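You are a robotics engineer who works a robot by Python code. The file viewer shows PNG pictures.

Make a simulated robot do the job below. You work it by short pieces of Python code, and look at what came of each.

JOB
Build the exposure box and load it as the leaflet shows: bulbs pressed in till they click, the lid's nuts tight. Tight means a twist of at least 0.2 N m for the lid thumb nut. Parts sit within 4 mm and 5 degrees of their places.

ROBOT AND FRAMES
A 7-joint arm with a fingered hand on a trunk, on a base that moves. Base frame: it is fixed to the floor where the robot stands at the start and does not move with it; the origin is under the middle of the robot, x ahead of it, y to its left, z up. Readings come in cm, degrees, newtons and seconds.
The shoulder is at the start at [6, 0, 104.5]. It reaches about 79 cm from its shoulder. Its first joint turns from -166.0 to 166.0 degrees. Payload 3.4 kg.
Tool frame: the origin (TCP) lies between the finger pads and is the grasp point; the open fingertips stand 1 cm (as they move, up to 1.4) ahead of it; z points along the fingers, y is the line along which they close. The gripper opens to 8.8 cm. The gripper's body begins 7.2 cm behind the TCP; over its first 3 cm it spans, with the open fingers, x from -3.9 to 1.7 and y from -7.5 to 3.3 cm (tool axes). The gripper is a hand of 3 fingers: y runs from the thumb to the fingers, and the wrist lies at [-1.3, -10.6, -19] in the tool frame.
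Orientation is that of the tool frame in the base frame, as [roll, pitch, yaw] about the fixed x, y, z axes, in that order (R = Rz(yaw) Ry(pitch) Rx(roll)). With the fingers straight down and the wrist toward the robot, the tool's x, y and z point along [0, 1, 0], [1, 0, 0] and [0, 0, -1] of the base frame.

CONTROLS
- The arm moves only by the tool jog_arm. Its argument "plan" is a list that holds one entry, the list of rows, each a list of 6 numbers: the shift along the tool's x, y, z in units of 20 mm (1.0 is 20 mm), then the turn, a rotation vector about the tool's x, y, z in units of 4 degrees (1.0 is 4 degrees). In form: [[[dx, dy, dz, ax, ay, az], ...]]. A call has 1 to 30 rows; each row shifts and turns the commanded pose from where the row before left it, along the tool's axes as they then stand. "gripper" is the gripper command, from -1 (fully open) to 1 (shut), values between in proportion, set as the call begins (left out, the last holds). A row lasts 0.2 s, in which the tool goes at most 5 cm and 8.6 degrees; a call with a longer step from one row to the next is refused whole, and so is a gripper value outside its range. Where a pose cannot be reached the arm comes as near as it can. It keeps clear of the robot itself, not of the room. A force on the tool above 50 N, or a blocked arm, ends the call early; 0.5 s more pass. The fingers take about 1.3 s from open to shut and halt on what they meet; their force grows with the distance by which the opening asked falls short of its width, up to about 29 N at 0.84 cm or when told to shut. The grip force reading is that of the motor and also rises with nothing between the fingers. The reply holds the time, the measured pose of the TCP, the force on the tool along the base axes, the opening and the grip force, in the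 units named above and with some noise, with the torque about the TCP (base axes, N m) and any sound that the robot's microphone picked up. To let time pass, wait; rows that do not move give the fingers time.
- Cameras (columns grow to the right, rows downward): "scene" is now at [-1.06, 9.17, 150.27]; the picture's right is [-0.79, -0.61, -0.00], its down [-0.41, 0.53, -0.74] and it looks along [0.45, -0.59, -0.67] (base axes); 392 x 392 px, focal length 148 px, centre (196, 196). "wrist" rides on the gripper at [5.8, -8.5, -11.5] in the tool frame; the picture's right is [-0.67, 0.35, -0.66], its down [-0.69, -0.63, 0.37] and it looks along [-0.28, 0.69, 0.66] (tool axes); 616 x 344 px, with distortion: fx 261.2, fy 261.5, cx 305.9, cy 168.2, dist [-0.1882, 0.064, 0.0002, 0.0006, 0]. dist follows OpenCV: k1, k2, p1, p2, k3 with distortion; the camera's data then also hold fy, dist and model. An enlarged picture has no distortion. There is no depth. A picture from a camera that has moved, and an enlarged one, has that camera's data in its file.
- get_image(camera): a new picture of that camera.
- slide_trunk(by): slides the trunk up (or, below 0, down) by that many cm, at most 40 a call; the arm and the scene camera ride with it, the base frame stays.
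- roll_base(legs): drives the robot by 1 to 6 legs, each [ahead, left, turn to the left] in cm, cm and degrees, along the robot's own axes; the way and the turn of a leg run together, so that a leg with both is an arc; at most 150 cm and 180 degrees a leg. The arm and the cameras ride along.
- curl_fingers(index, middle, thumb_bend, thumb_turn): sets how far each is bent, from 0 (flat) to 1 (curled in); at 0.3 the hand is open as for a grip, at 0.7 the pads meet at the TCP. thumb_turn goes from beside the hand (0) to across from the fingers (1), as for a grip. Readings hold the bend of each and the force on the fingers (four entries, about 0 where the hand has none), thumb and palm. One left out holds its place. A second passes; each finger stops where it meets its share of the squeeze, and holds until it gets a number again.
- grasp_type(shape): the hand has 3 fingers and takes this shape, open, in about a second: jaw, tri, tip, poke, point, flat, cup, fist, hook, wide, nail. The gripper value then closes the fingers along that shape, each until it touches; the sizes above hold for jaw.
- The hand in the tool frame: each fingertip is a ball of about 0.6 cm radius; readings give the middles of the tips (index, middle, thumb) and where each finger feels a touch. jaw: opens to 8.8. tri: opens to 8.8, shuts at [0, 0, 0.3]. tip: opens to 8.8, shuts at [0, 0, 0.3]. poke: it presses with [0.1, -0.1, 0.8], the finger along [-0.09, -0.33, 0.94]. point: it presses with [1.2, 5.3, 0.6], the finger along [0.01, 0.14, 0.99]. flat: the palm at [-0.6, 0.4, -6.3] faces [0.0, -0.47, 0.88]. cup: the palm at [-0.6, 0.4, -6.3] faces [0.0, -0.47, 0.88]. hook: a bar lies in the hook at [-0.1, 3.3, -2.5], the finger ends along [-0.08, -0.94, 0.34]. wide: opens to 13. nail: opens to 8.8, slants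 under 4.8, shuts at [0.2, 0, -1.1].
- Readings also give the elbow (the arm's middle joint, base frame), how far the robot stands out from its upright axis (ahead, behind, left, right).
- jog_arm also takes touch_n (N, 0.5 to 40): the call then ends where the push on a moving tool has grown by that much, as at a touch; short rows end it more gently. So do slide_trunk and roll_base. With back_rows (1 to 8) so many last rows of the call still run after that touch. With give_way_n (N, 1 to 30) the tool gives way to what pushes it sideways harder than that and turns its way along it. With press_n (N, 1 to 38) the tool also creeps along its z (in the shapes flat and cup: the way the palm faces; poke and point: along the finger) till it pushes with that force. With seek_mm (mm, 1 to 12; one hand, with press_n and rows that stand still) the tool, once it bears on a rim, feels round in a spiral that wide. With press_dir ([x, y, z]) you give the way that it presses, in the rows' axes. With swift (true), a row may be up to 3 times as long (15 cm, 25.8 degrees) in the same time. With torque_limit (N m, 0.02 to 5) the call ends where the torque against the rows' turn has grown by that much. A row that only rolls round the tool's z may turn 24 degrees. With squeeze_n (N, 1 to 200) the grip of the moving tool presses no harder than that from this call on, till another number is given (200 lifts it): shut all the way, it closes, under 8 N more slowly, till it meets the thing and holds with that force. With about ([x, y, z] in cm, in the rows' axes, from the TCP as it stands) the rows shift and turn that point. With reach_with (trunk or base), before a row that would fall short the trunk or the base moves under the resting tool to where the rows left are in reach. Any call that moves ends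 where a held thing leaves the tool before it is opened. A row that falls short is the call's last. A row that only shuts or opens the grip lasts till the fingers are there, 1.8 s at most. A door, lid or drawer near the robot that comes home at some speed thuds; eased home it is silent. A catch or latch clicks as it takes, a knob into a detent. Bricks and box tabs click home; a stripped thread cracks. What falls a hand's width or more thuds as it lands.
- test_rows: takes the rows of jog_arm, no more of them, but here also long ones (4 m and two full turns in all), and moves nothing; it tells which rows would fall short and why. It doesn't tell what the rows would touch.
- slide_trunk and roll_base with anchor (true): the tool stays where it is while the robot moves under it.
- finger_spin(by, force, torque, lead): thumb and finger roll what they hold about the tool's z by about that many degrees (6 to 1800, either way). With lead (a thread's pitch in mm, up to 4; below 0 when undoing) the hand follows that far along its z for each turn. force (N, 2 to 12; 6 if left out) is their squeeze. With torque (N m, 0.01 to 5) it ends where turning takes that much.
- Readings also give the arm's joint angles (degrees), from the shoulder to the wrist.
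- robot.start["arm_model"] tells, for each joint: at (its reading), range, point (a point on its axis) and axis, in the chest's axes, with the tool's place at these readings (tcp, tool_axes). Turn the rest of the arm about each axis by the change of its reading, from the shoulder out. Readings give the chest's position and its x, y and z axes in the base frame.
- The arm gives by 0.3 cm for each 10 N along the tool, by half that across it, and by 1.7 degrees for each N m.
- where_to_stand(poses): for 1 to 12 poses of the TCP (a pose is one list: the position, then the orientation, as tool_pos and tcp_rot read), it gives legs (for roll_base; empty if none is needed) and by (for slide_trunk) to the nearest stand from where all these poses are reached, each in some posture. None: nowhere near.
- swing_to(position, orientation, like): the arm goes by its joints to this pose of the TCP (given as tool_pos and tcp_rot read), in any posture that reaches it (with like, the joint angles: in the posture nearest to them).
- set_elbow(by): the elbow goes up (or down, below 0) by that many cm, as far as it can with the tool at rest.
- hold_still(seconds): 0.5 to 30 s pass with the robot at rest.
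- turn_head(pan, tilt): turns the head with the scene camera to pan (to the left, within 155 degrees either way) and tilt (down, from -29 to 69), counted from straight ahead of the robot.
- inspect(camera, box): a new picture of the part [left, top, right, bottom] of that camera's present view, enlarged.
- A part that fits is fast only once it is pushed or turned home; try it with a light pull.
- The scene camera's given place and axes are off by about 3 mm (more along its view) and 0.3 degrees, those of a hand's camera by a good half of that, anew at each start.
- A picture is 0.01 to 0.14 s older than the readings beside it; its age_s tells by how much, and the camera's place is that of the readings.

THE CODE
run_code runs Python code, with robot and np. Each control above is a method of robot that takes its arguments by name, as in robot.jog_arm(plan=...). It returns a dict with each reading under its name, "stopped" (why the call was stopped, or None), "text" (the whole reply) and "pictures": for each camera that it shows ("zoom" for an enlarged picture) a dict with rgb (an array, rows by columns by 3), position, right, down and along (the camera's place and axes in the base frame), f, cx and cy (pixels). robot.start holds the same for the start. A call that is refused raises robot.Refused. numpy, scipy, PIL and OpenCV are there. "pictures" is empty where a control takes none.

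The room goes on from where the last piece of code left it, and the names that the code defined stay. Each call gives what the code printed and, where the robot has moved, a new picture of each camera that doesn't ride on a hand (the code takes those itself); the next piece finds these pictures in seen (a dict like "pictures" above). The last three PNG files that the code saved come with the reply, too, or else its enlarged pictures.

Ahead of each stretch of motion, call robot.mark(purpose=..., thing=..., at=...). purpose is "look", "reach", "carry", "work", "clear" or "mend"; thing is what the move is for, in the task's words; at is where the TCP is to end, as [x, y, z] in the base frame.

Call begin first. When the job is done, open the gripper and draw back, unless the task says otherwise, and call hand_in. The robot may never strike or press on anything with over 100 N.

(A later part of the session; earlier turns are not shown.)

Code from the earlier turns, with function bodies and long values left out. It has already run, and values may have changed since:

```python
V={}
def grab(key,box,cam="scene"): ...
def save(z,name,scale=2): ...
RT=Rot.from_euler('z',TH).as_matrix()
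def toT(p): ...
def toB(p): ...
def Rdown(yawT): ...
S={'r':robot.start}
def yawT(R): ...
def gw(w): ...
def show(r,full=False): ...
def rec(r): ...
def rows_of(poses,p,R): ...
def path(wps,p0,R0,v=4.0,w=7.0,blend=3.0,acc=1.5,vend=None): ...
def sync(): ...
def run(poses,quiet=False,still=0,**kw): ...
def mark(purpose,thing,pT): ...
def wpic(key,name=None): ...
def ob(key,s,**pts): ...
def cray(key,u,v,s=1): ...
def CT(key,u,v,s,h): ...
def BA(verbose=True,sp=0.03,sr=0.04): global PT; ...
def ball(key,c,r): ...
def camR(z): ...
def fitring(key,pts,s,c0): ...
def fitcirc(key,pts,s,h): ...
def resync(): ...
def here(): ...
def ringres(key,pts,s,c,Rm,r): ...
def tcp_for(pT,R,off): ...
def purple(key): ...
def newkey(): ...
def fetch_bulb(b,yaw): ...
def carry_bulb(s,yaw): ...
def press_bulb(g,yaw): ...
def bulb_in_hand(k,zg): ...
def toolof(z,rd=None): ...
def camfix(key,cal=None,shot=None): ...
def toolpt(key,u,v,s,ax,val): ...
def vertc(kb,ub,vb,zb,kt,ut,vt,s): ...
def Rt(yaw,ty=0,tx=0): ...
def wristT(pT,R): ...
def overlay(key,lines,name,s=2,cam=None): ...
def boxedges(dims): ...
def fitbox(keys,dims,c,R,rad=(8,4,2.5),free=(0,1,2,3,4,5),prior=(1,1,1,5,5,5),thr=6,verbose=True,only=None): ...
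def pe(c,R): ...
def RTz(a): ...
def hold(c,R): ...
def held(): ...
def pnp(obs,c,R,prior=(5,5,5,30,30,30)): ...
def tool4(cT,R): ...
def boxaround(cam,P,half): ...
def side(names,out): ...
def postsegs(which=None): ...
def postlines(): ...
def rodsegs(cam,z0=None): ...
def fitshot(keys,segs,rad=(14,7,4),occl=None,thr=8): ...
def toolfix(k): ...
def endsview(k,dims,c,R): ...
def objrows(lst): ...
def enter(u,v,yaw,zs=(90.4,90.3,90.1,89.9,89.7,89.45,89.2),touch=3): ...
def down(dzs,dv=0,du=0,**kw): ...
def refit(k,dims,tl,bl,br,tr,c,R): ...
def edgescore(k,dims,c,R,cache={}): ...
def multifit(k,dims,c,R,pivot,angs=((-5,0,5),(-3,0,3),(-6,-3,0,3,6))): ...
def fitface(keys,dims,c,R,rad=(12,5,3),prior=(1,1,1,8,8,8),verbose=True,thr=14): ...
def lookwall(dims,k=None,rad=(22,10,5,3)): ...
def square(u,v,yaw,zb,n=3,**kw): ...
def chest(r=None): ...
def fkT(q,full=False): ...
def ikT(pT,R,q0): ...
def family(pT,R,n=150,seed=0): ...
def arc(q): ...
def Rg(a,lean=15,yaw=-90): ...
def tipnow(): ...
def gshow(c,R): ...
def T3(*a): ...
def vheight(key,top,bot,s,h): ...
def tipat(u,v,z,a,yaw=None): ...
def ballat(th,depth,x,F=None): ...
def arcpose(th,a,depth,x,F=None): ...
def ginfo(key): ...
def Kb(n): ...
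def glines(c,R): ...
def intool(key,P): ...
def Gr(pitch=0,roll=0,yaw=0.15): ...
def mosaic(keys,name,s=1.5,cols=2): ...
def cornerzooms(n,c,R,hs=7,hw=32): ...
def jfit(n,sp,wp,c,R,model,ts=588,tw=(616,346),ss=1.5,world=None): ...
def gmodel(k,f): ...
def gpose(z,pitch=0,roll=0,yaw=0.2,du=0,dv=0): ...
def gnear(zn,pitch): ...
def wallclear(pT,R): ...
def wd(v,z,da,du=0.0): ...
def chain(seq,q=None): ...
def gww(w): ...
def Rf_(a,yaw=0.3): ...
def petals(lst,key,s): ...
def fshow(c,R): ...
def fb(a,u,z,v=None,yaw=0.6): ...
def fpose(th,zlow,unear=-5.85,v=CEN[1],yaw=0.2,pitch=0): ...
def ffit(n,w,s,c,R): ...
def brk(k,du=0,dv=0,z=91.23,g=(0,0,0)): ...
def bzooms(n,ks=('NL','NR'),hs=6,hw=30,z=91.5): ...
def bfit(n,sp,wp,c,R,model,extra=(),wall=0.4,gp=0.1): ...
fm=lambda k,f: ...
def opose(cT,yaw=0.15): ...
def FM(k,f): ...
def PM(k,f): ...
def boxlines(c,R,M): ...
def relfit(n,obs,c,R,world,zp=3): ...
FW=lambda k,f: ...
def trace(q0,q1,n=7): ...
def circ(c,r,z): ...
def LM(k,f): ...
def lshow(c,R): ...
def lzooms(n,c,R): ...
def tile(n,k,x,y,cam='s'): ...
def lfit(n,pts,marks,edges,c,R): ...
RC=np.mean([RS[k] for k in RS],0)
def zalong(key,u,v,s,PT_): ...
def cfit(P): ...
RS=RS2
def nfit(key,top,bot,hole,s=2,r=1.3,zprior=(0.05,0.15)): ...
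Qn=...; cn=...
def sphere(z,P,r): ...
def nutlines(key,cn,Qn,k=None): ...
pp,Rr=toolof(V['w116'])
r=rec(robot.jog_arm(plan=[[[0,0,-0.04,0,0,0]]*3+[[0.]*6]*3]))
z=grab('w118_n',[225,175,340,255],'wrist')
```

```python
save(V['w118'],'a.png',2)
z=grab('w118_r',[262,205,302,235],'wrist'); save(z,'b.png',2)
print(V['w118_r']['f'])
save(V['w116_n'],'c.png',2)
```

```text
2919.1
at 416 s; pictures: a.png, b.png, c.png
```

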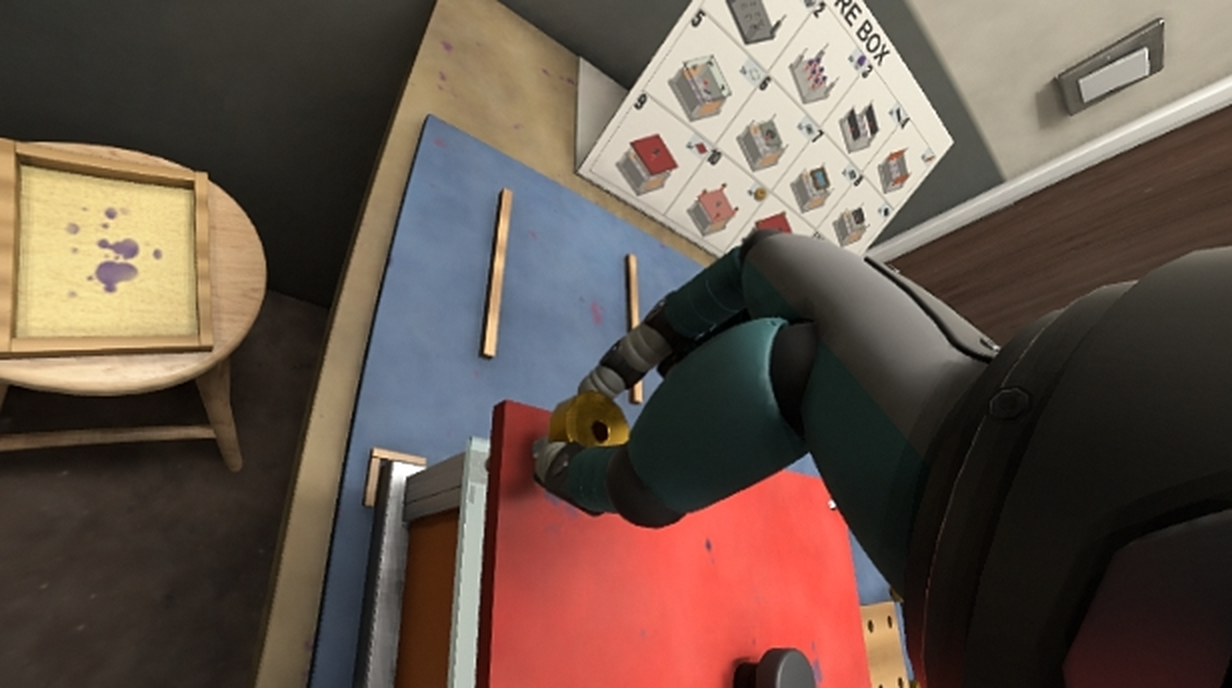

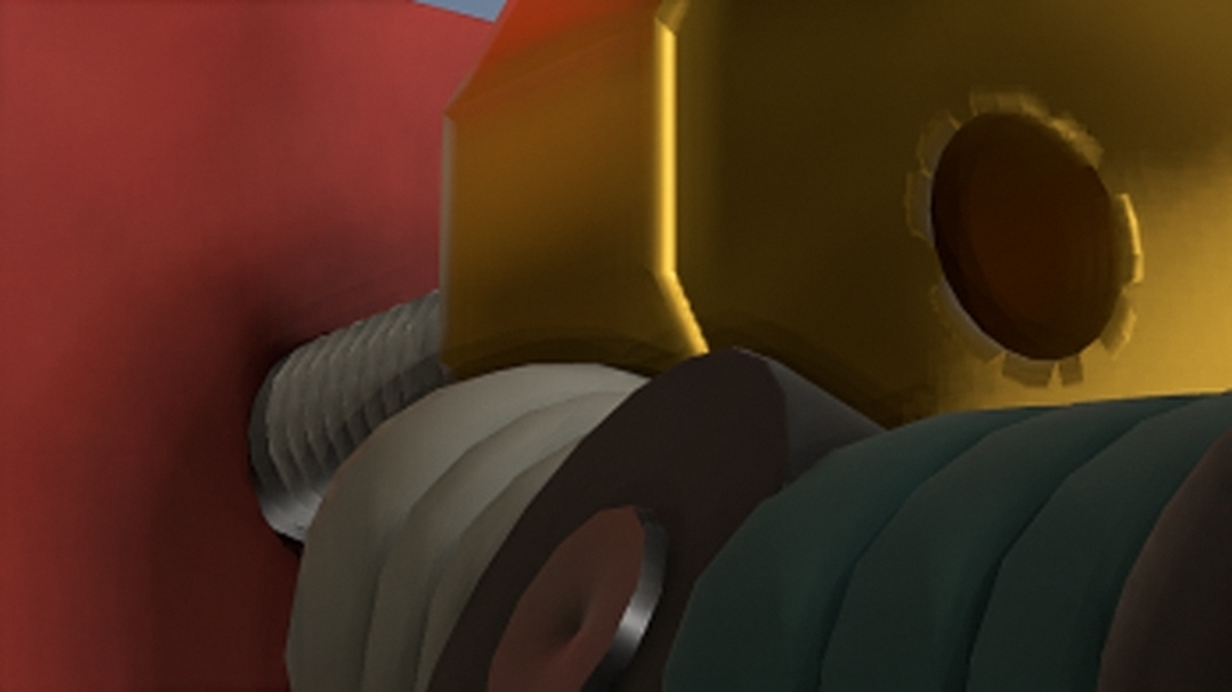

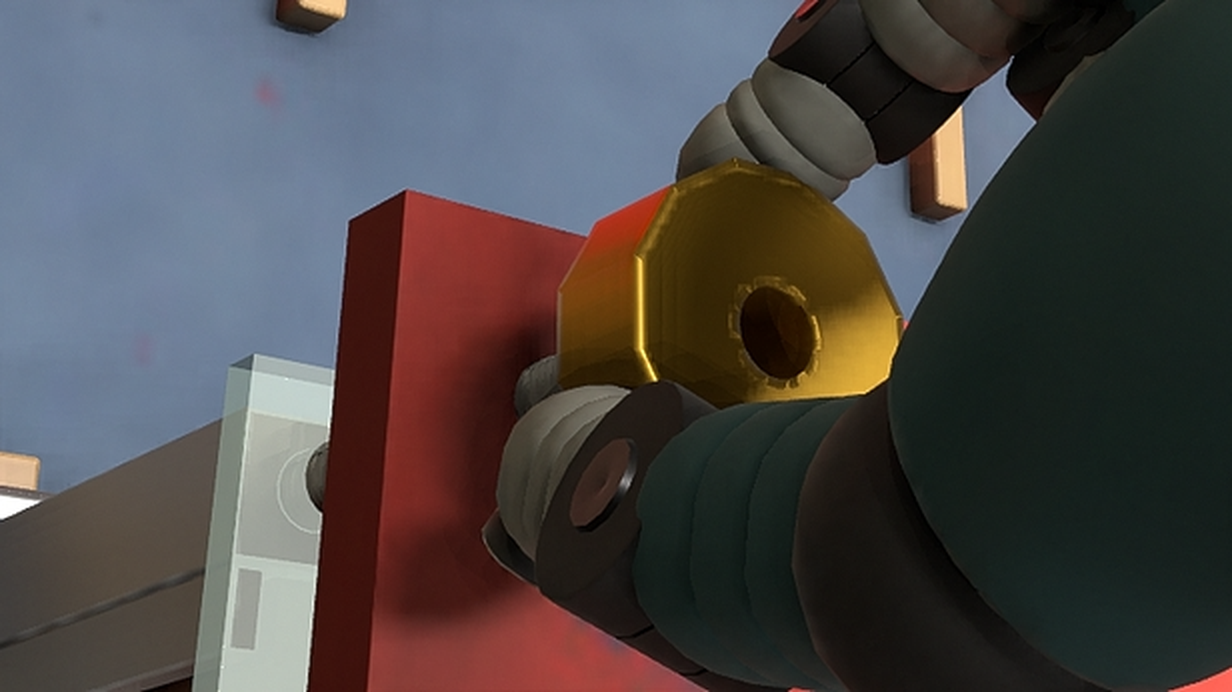

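```python
rod=CT('w114_n',528,387,2,95.25); base=CT('w114_n',426,428,2,93.76); cor=CT('w114_n',509,227,2,93.76); print(rod.round(2),base.round(2),cor.round(2))
c6,Q6=nfit('w116_n',{0:(637,349),1:(636,258),2:(676,186),3:(736,158),5:(864,232),6:(902,318)},{1:(557,292),2:(597,221)},(779,331),zprior=(0.0,0.03))
c5,Q5=nfit('w115_n',{0:(629,342),1:(629,250),2:(669,180),3:(726,157),5:(851,230),6:(892,316)},{1:(550,279),2:(588,213)},(767,328),zprior=(0.0,0.03))
for key,c_,Q_,uv in (('w116',c6,Q6,(408,190)),):
    pp,Rr=toolof(V[key]); d=cor-CT(key+'_n',*uv,2,93.76); hb=toT(pp+Rr@(c_+1.5*Q_[:,2])); print(key,'shift',d.round(2),'hub-rod',(hb+d-rod).round(2), 'ray dir',(RT.T@cray(key+'_n',640,370,2)[1]).round(2))
pp,Rr=toolof(V['w115']); hb=toT(pp+Rr@(c5+1.5*Q5[:,2])); print('w115 left edge',CT('w115_n',0,375,2,93.76).round(2),CT('w115_n',583,212,2,93.76).round(2),'w114',CT('w114_n',0,368,2,93.76).round(2),'hub-rod',(hb-rod).round(2),(RT.T@cray('w115_n',640,370,2)[1]).round(2))
print('blot',CT('w114_n',288,567,2,93.76).round(2),CT('w115_n',416,545,2,93.76).round(2))
```

```text
[ 7.81 10.01 95.25] [ 7.8  10.01 93.76] [ 9.27 11.42 93.76]
nut top [-0.48  0.14 -0.01] tilt x,y [0.1 0.4] phi 14.0 hub bottom [-0.47  0.13  1.49] res 1.4
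nut top [-0.4   0.11  0.01] tilt x,y [0.5 2.3] phi 14.7 hub bottom [-0.34  0.1   1.51] res 1.8
w116 shift [0.06 0.07 0.  ] hub-rod [-0.1  -0.1  -0.21] ray dir [ 0.29 -0.57 -0.77]
w115 left edge [ 3.52 11.49 93.76] [ 8.74 11.47 93.76] w114 [ 4.52 11.45 93.76] hub-rod [-0.18  0.02 -0.13] [ 0.63  0.01 -0.77]
blot [ 6.23  9.36 93.76] [ 6.18  9.4  93.76]
at 416 s; pictures: none, as the robot has not moved
```

```python
c8,Q8=nfit('w118_n',{0:(635,351),1:(634,260),2:(674,189),3:(733,163),5:(860,238),6:(896,324)},{1:(553,294),2:(594,224)},(771,337),zprior=(-0.1,0.02))
pp,Rr=toolof(V['w118']); d=cor-CT('w118_n',378,207,2,93.76); hb=toT(pp+Rr@(c8+1.5*Q8[:,2])); off=hb+d-rod; print(d.round(2),off.round(2))
p=here(); dd=np.array([-off[0],-off[1],0])
mark('mend','thumb nut',p+dd+np.array([0,0,-0.6]))
ps=[(toB(p+dd*a+np.array([0,0,-z])),S['R']) for a,z in [(0.6,0.0),(1,0.1),(1,0.25),(1,0.4),(1,0.5)]]
r=run(ps)
r=rec(robot.jog_arm(plan=[[[0.]*6]*4],press_n=3)); show(r); resync()
wpic('w119'); z=grab('w119_n',[225,175,340,255],'wrist'); save(z,'a.png',2)
```

```text
nut top [-0.43  0.01 -0.09] tilt x,y [1.1 1.7] phi 14.5 hub bottom [-0.38 -0.02  1.4 ] res 2.0
[0.16 0.1  0.  ] [-0.16  0.03  0.31]
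t417.4 T [ 8.05 10.28 96.35] yaw -28.9 z [-0.002, -0.007, -1.0] F [ 0.51  0.34 -0.2 ] M [ 0.04 -0.02 -0.01] w 1.92 gf 9.0 stop: None | touch: [[-0.02, 1.06, 0.32], -, [-0.08, -1.29, 0.22]] / joints allow a turn about the tool's z of: [20.0, -140.0]
t418.7 T [ 7.97 10.25 96.01] yaw -28.9 z [-0.002, -0.007, -1.0] F [ 1.33 -0.27 -0.2 ] M [ 0.02 -0.02 -0.02] w 1.82 gf 8.7 stop: None | mean force: [0.9, -0.45, 0.05] / touch: [[-0.08, 1.12, 0.27], -, [-0.02, -1.14, 0.15]] / joints allow a turn about the tool's z of: [20.0, -140.0]
at 419 s; pictures: scene, a.png
```

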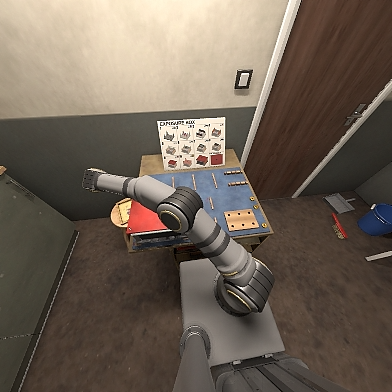

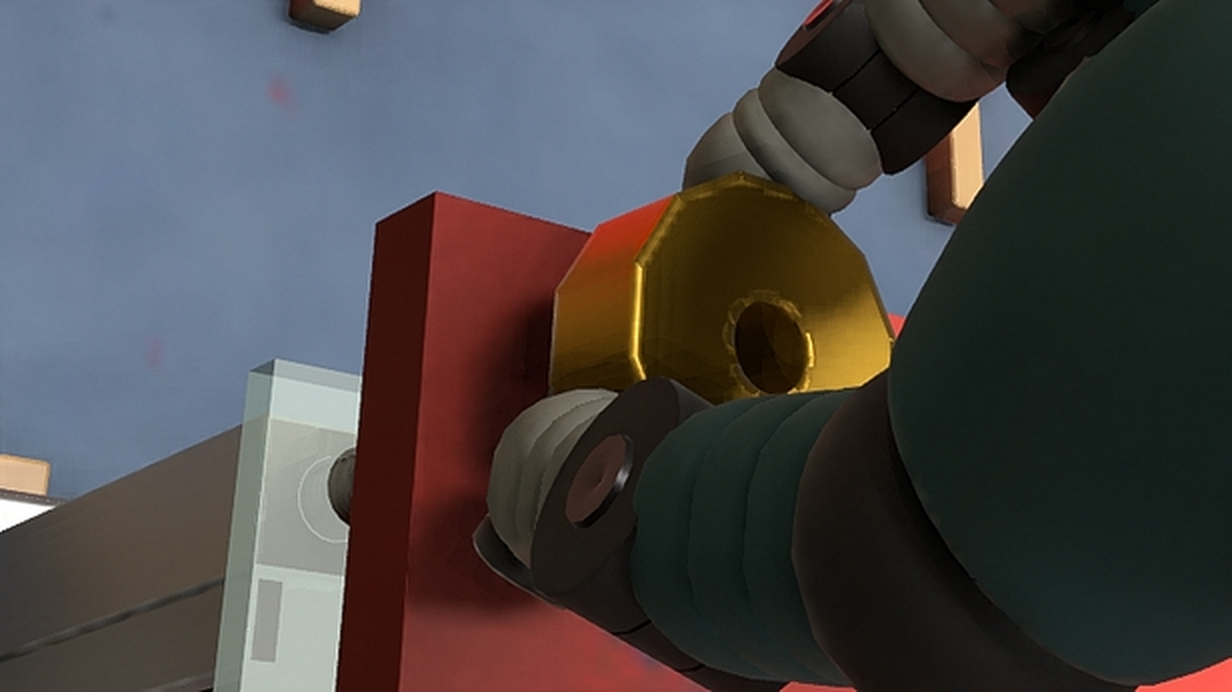

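```python
mark('work','thumb nut',here())
r=rec(robot.jog_arm(plan=[[[0.]*6]*5],press_n=2.5)); show(r); resync()
wpic('w120'); z=grab('w120_n',[225,175,340,255],'wrist'); save(z,'a.png',2)
```

```text
t420.2 T [ 8.05 10.21 95.56] yaw -28.9 z [-0.003, -0.006, -1.0] F [ 1.72  0.56 -0.5 ] M [-0.01 -0.    0.01] w 1.8 gf 9.1 stop: None | mean force: [1.43, -0.85, -0.03] / touch: [[-0.16, 1.14, 0.33], -, [-0.05, -1.27, 0.21]] / joints allow a turn about the tool's z of: [20.0, -150.0]
at 420 s; pictures: scene, a.png
```

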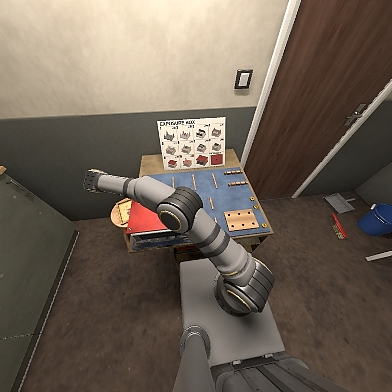

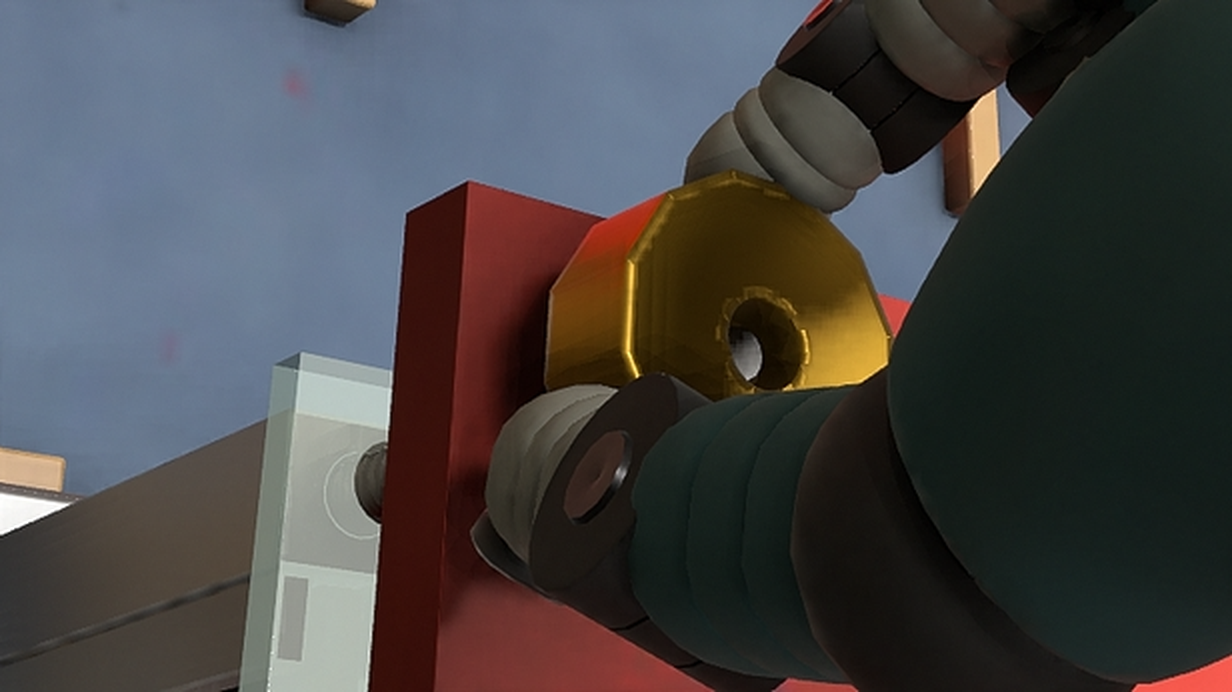

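```python
r=rec(robot.jog_arm(plan=[[[0.]*6]*5],press_n=2.5)); show(r); resync()
wpic('w121'); z=grab('w121_n',[225,175,340,255],'wrist'); save(z,'a.png',2)
```

```text
t421.5 T [ 8.04 10.35 95.41] yaw -28.8 z [-0.001, -0.005, -1.0] F [ 2.71 -0.42  1.9 ] M [-0.   -0.01 -0.02] w 1.8 gf 8.9 stop: None | mean force: [2.53, -0.18, 1.3] / touch: [[-0.1, 1.17, 0.31], -, [-0.1, -1.23, 0.17]] / joints allow a turn about the tool's z of: [20.0, -150.0]
at 421 s; pictures: scene, a.png
```

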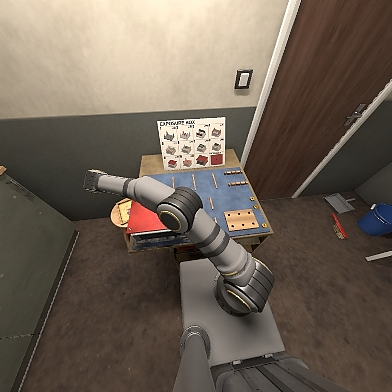

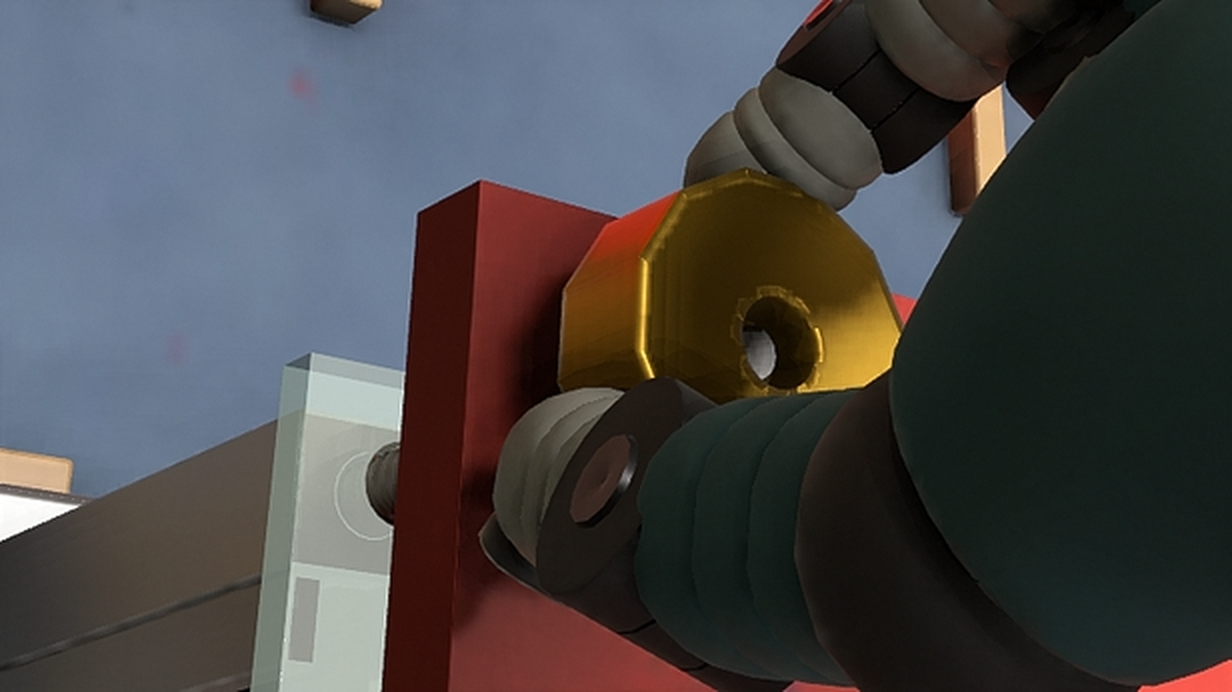

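```python
c1,Q1=nfit('w121_n',{0:(642,353),1:(643,258),2:(684,188),3:(746,168),5:(873,250),6:(902,335)},{0:(559,382),1:(564,287),2:(607,222)},(778,341),zprior=(-0.15,0.03))
pp,Rr=toolof(V['w121']); print(toT(pp),toT(pp+Rr@c1))
tg=np.array([RS['FL'][0]-0.02,RS['FL'][1]-0.05,95.75])
r=run([(S['p'],S['R'])]*2+path([(toB(tg),Rdown(35))],S['p'],S['R'],1.0,8,1,1.0,None),gripper=gw(3.8),still=2); print(r['fingertips'])
wpic('w122'); z=grab('w122_n',[225,175,340,255],'wrist'); save(z,'a.png',2)
```

```text
nut top [-0.48 -0.01 -0.13] tilt x,y [0.2 2.5] phi 16.6 hub bottom [-0.42 -0.01  1.37] res 2.1
[ 8.03 10.31 95.45] [ 7.79  9.89 95.58]
t425.2 T [ 7.75  9.91 95.69] yaw 34.9 z [-0.002, 0.0, -1.0] F [0.15 0.4  0.8 ] M [ 0.03 -0.01 -0.02] w 3.79 gf 0.1 stop: None | mean force: [-0.21, 0.24, -0.11] / joints allow a turn about the tool's z of: [80.0, -80.0]
[[0.02, 2.49, 0.28], [-0.74, -0.26, -4.01], [0.0, -2.61, 0.21]]
at 425 s; pictures: scene, a.png
```

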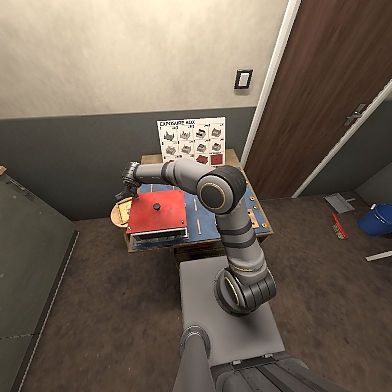

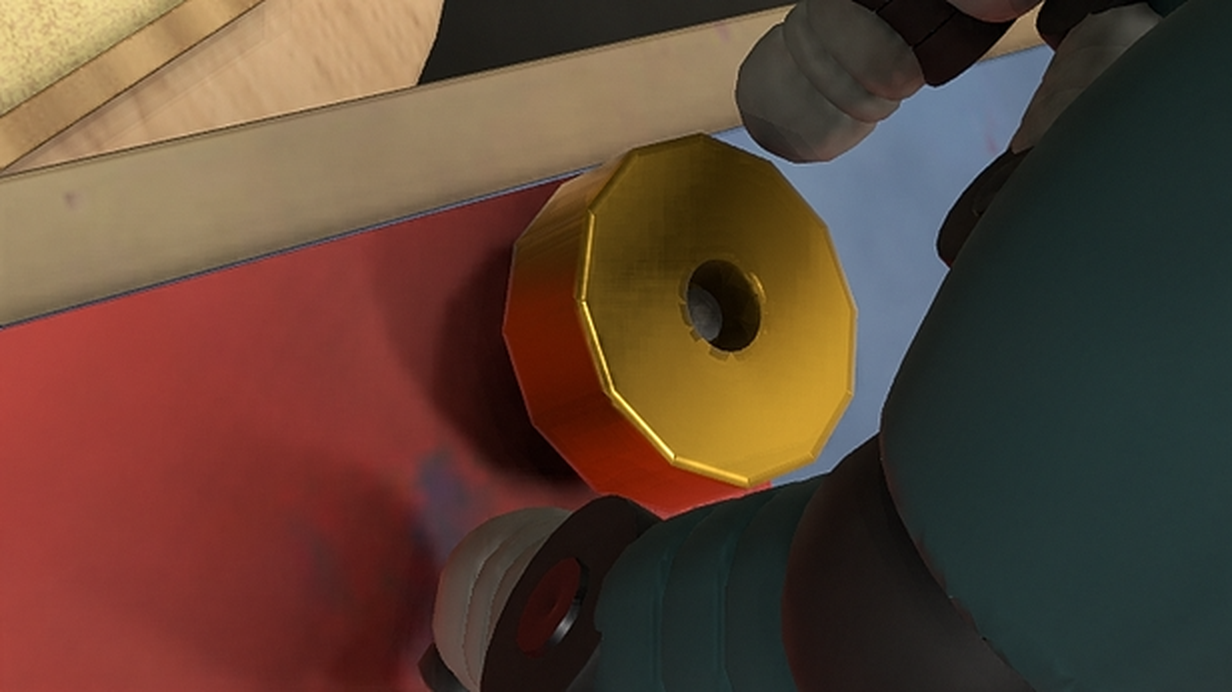

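```python
c2,Q2=nfit('w122_n',{0:(672,461),1:(610,394),2:(581,300),3:(590,212),4:(633,150),5:(700,133),6:(770,162),7:(827,228),8:(858,313),9:(853,393),10:(816,459),11:(748,486)},{1:(533,427),2:(502,333),3:(514,246)},(724,306),zprior=(0.1,0.05))
mark('work','thumb nut',here())
r=rec(robot.finger_spin(by=360,force=6,torque=0.05,lead=1.0)); show(r); resync()
wpic('w123'); z=grab('w123_n',[225,175,340,255],'wrist'); save(z,'a.png',2)
```

```text
nut top [-0.12  0.16  0.21] tilt x,y [179.6 179.7] phi 21.1 hub bottom [-0.13  0.15  1.71] res 2.3
t448.2 T [ 7.67  9.91 95.63] yaw 34.9 z [-0.002, 0.0, -1.0] F [ 0.31 -0.19  0.2 ] M [-0.03 -0.   -0.03] w 2.44 gf 0.0 stop: None | mean force: [1.26, 0.03, 0.08] / fingers rolled: 365.0 / strokes: 10
at 448 s; pictures: scene, a.png
```

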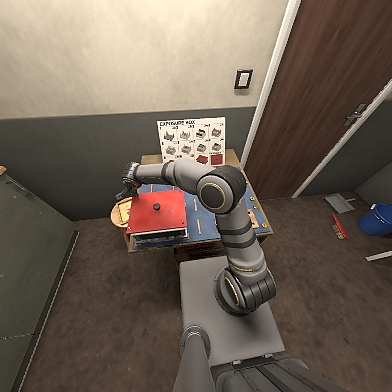

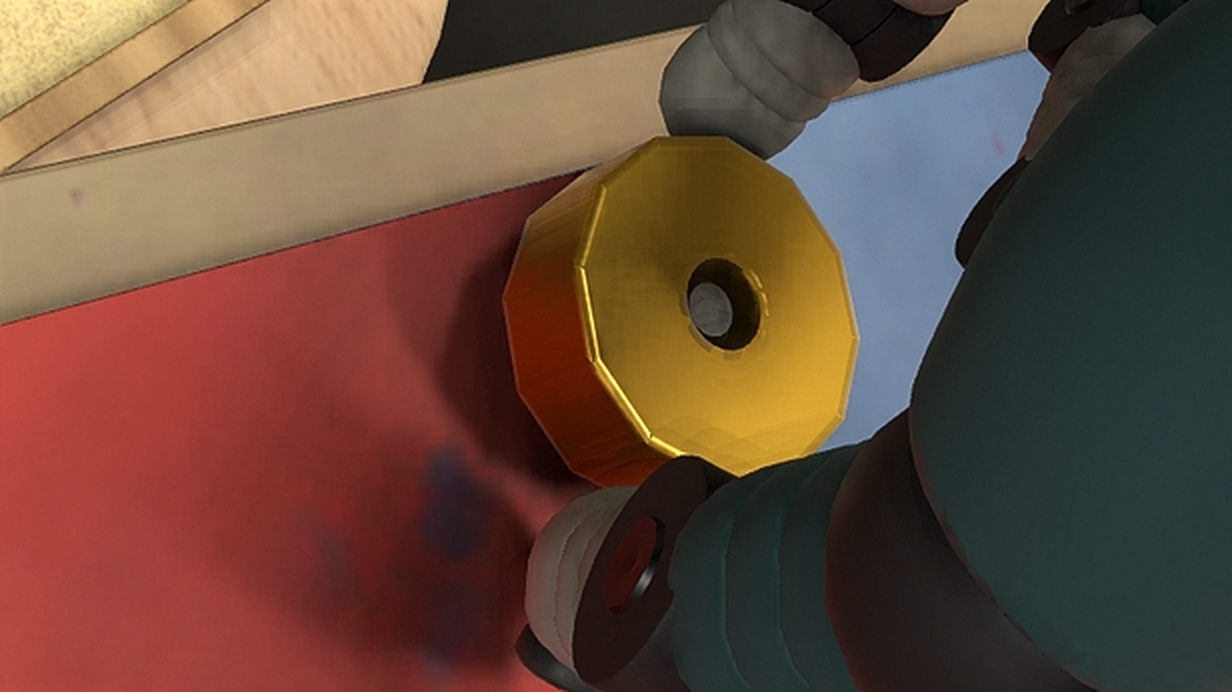

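```python
r=rec(robot.finger_spin(by=720,force=6,torque=0.06,lead=1.0)); show(r); resync()
wpic('w124'); z=grab('w124_n',[225,175,340,255],'wrist'); save(z,'a.png',2)
z=grab('s124_l',boxaround('scene',toB((RC[0],RC[1],93)),36)); save(z,'b.png',3)
```

```text
t488.2 T [ 7.66  9.91 95.47] yaw 34.9 z [-0.002, 0.0, -1.0] F [ 0.18  0.08 -0.4 ] M [0.01 0.   0.  ] w 2.58 gf 0.0 stop: None | mean force: [-0.1, 0.16, 0.18] / fingers rolled: 722.0 / strokes: 19
at 488 s; pictures: scene, a.png, b.png
```

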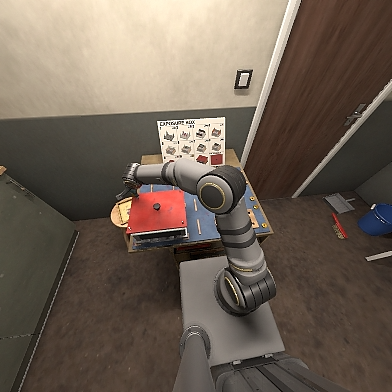

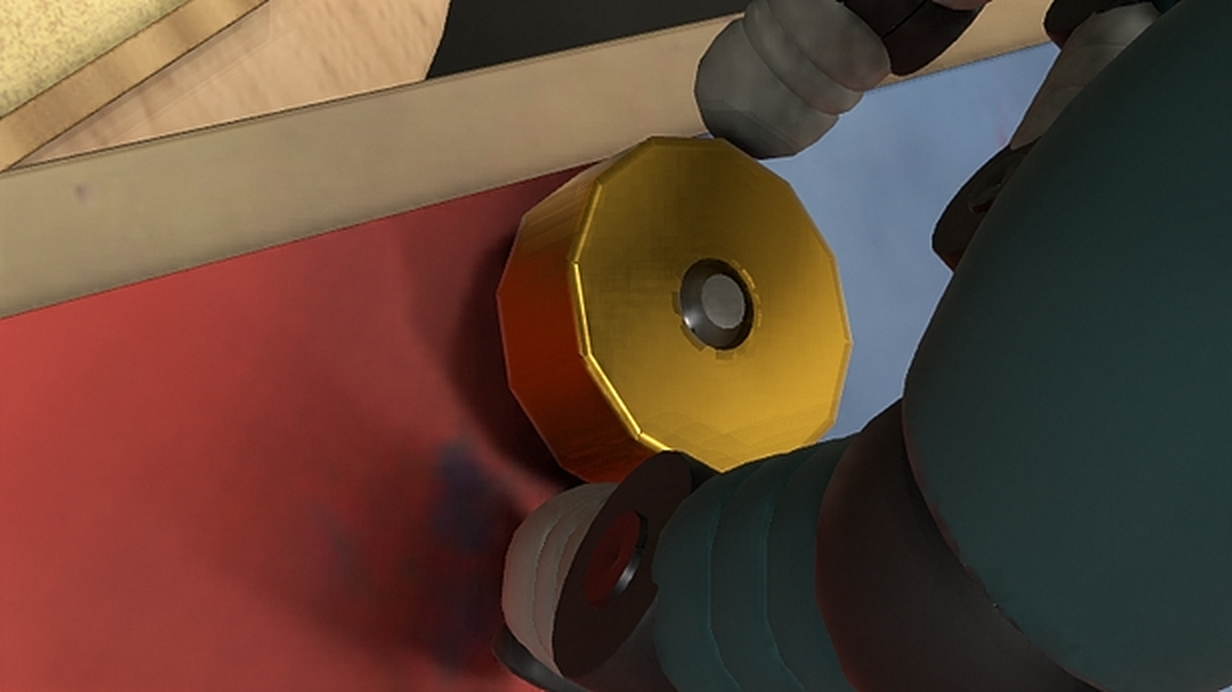

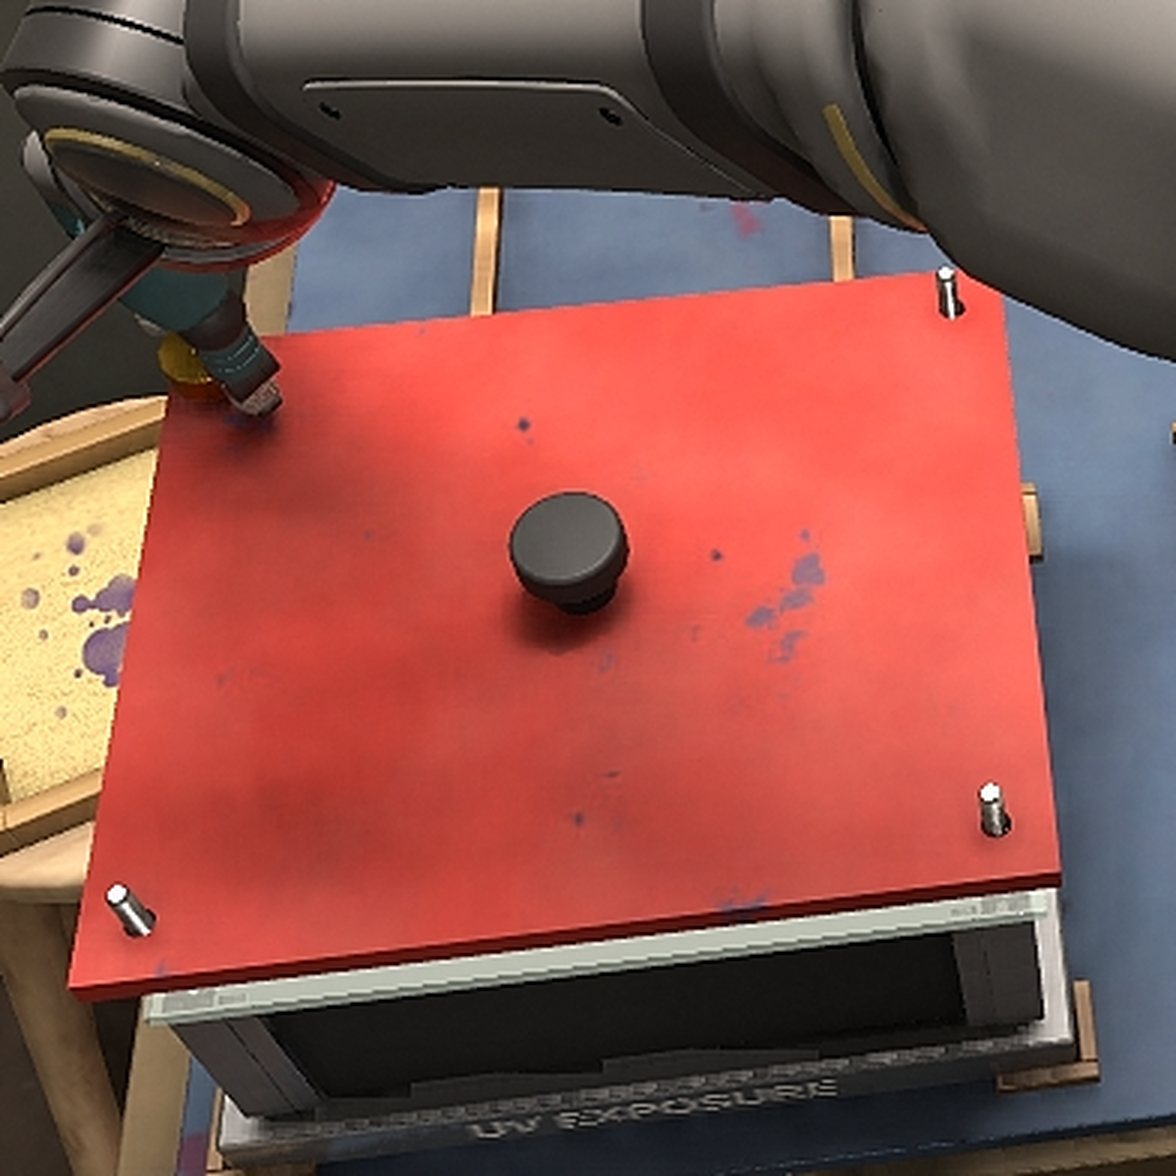

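```python
def lidcheck(n):
    ks=[]
    for k in ('FL','FR','NL','NR'):
        grab(f's{n}_{k}',boxaround('scene',toB(RS[k]-np.array([0,0,1])),5)); ks.append(f's{n}_{k}')
    mosaic(ks,'b.png',1.5)
r=rec(robot.finger_spin(by=360,force=6,torque=0.06,lead=1.0)); show(r); resync()
wpic('w125'); z=grab('w125_n',[225,175,340,255],'wrist'); save(z,'a.png',2); lidcheck(125)
```

```text
t510.9 T [ 7.56  9.97 95.29] yaw 34.9 z [-0.002, 0.0, -1.0] F [-0.14 -0.17  0.1 ] M [ 0.02 -0.   -0.01] w 2.72 gf 0.0 stop: None | mean force: [-0.5, -0.32, 0.1] / fingers rolled: 358.0 / strokes: 10
tile (588, 588, 3)
at 511 s; pictures: scene, a.png, b.png
```

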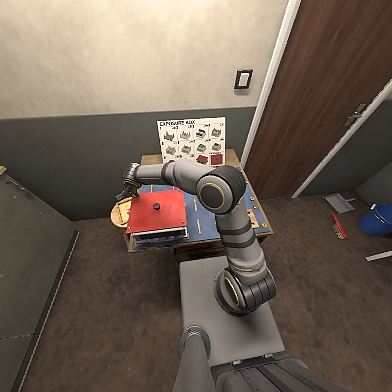

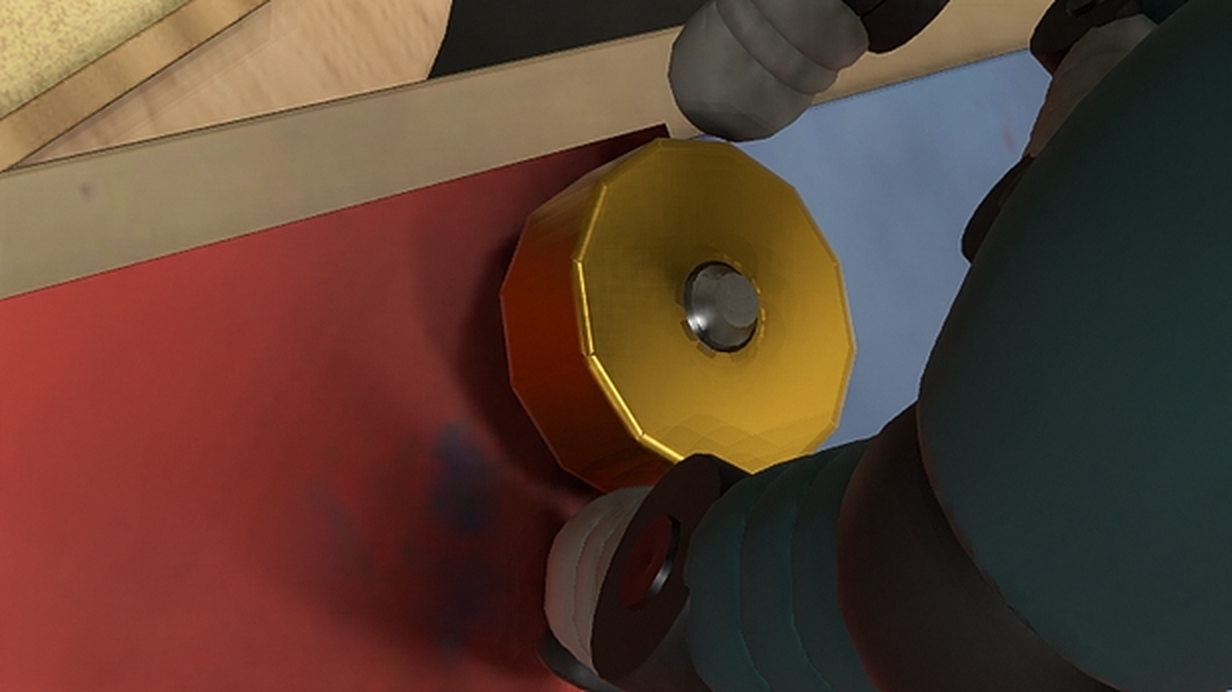

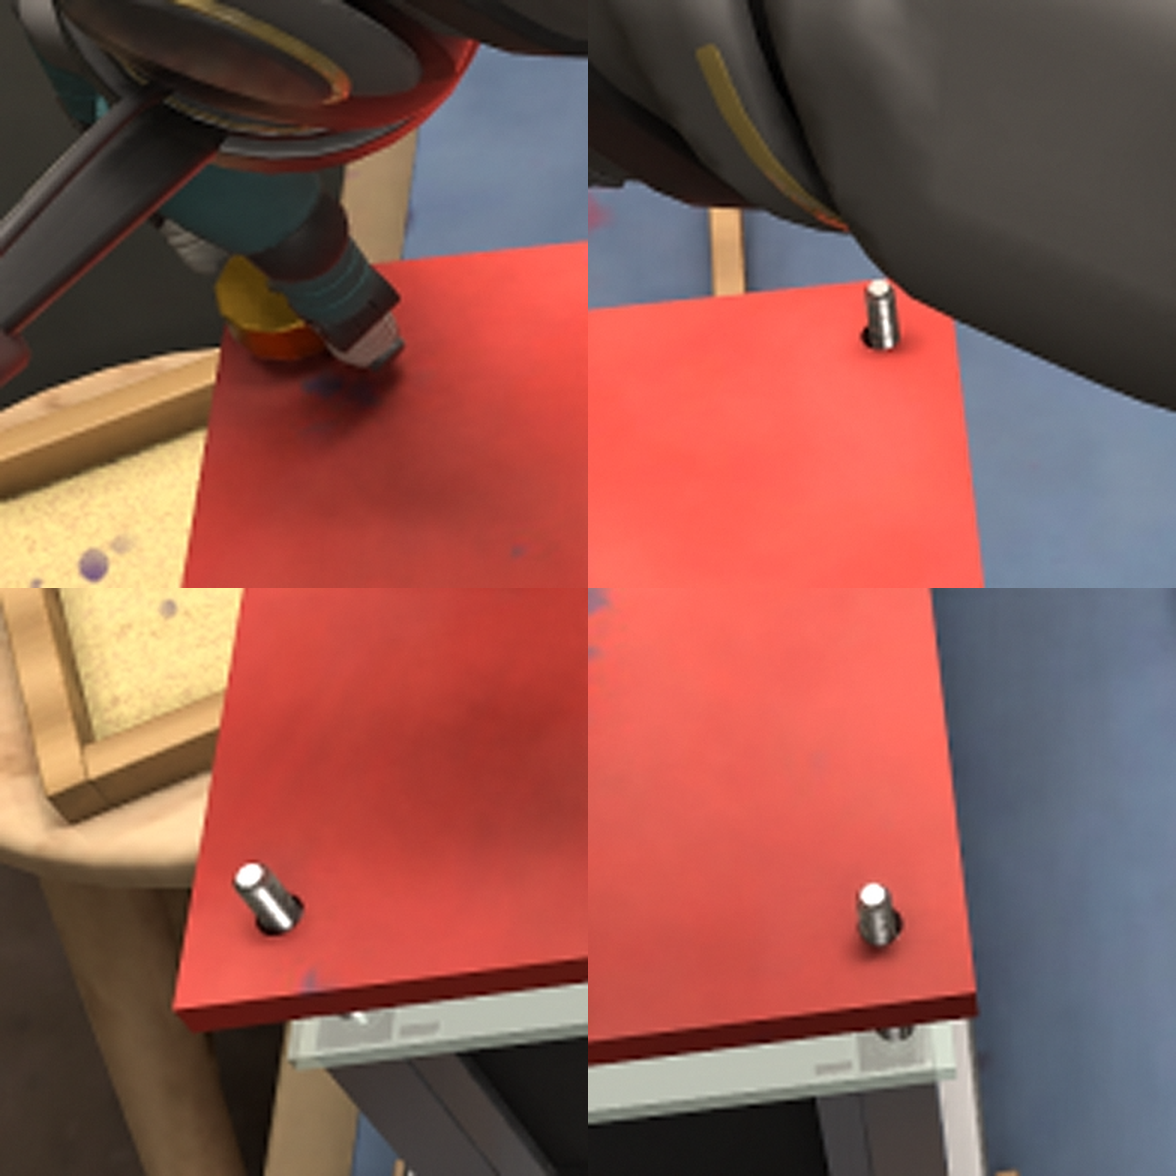

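```python
mark('mend','thumb nut',here())
r=rec(robot.finger_spin(by=-290,force=6,lead=-1.0)); show(r); resync()
wpic('w126'); z=grab('w126_n',[225,175,340,255],'wrist'); save(z,'a.png',2); lidcheck(126)
```

```text
t551.9 T [ 7.66 10.03 95.21] yaw 24.4 z [-0.004, -0.004, -1.0] F [-0.48 -0.88 -0.2 ] M [-0.    0.01  0.01] w 2.79 gf 0.1 stop: None | mean force: [2.61, -0.3, 11.05] / fingers rolled: -290.0 / strokes: 4
tile (588, 588, 3)
at 552 s; pictures: scene, a.png, b.png
```

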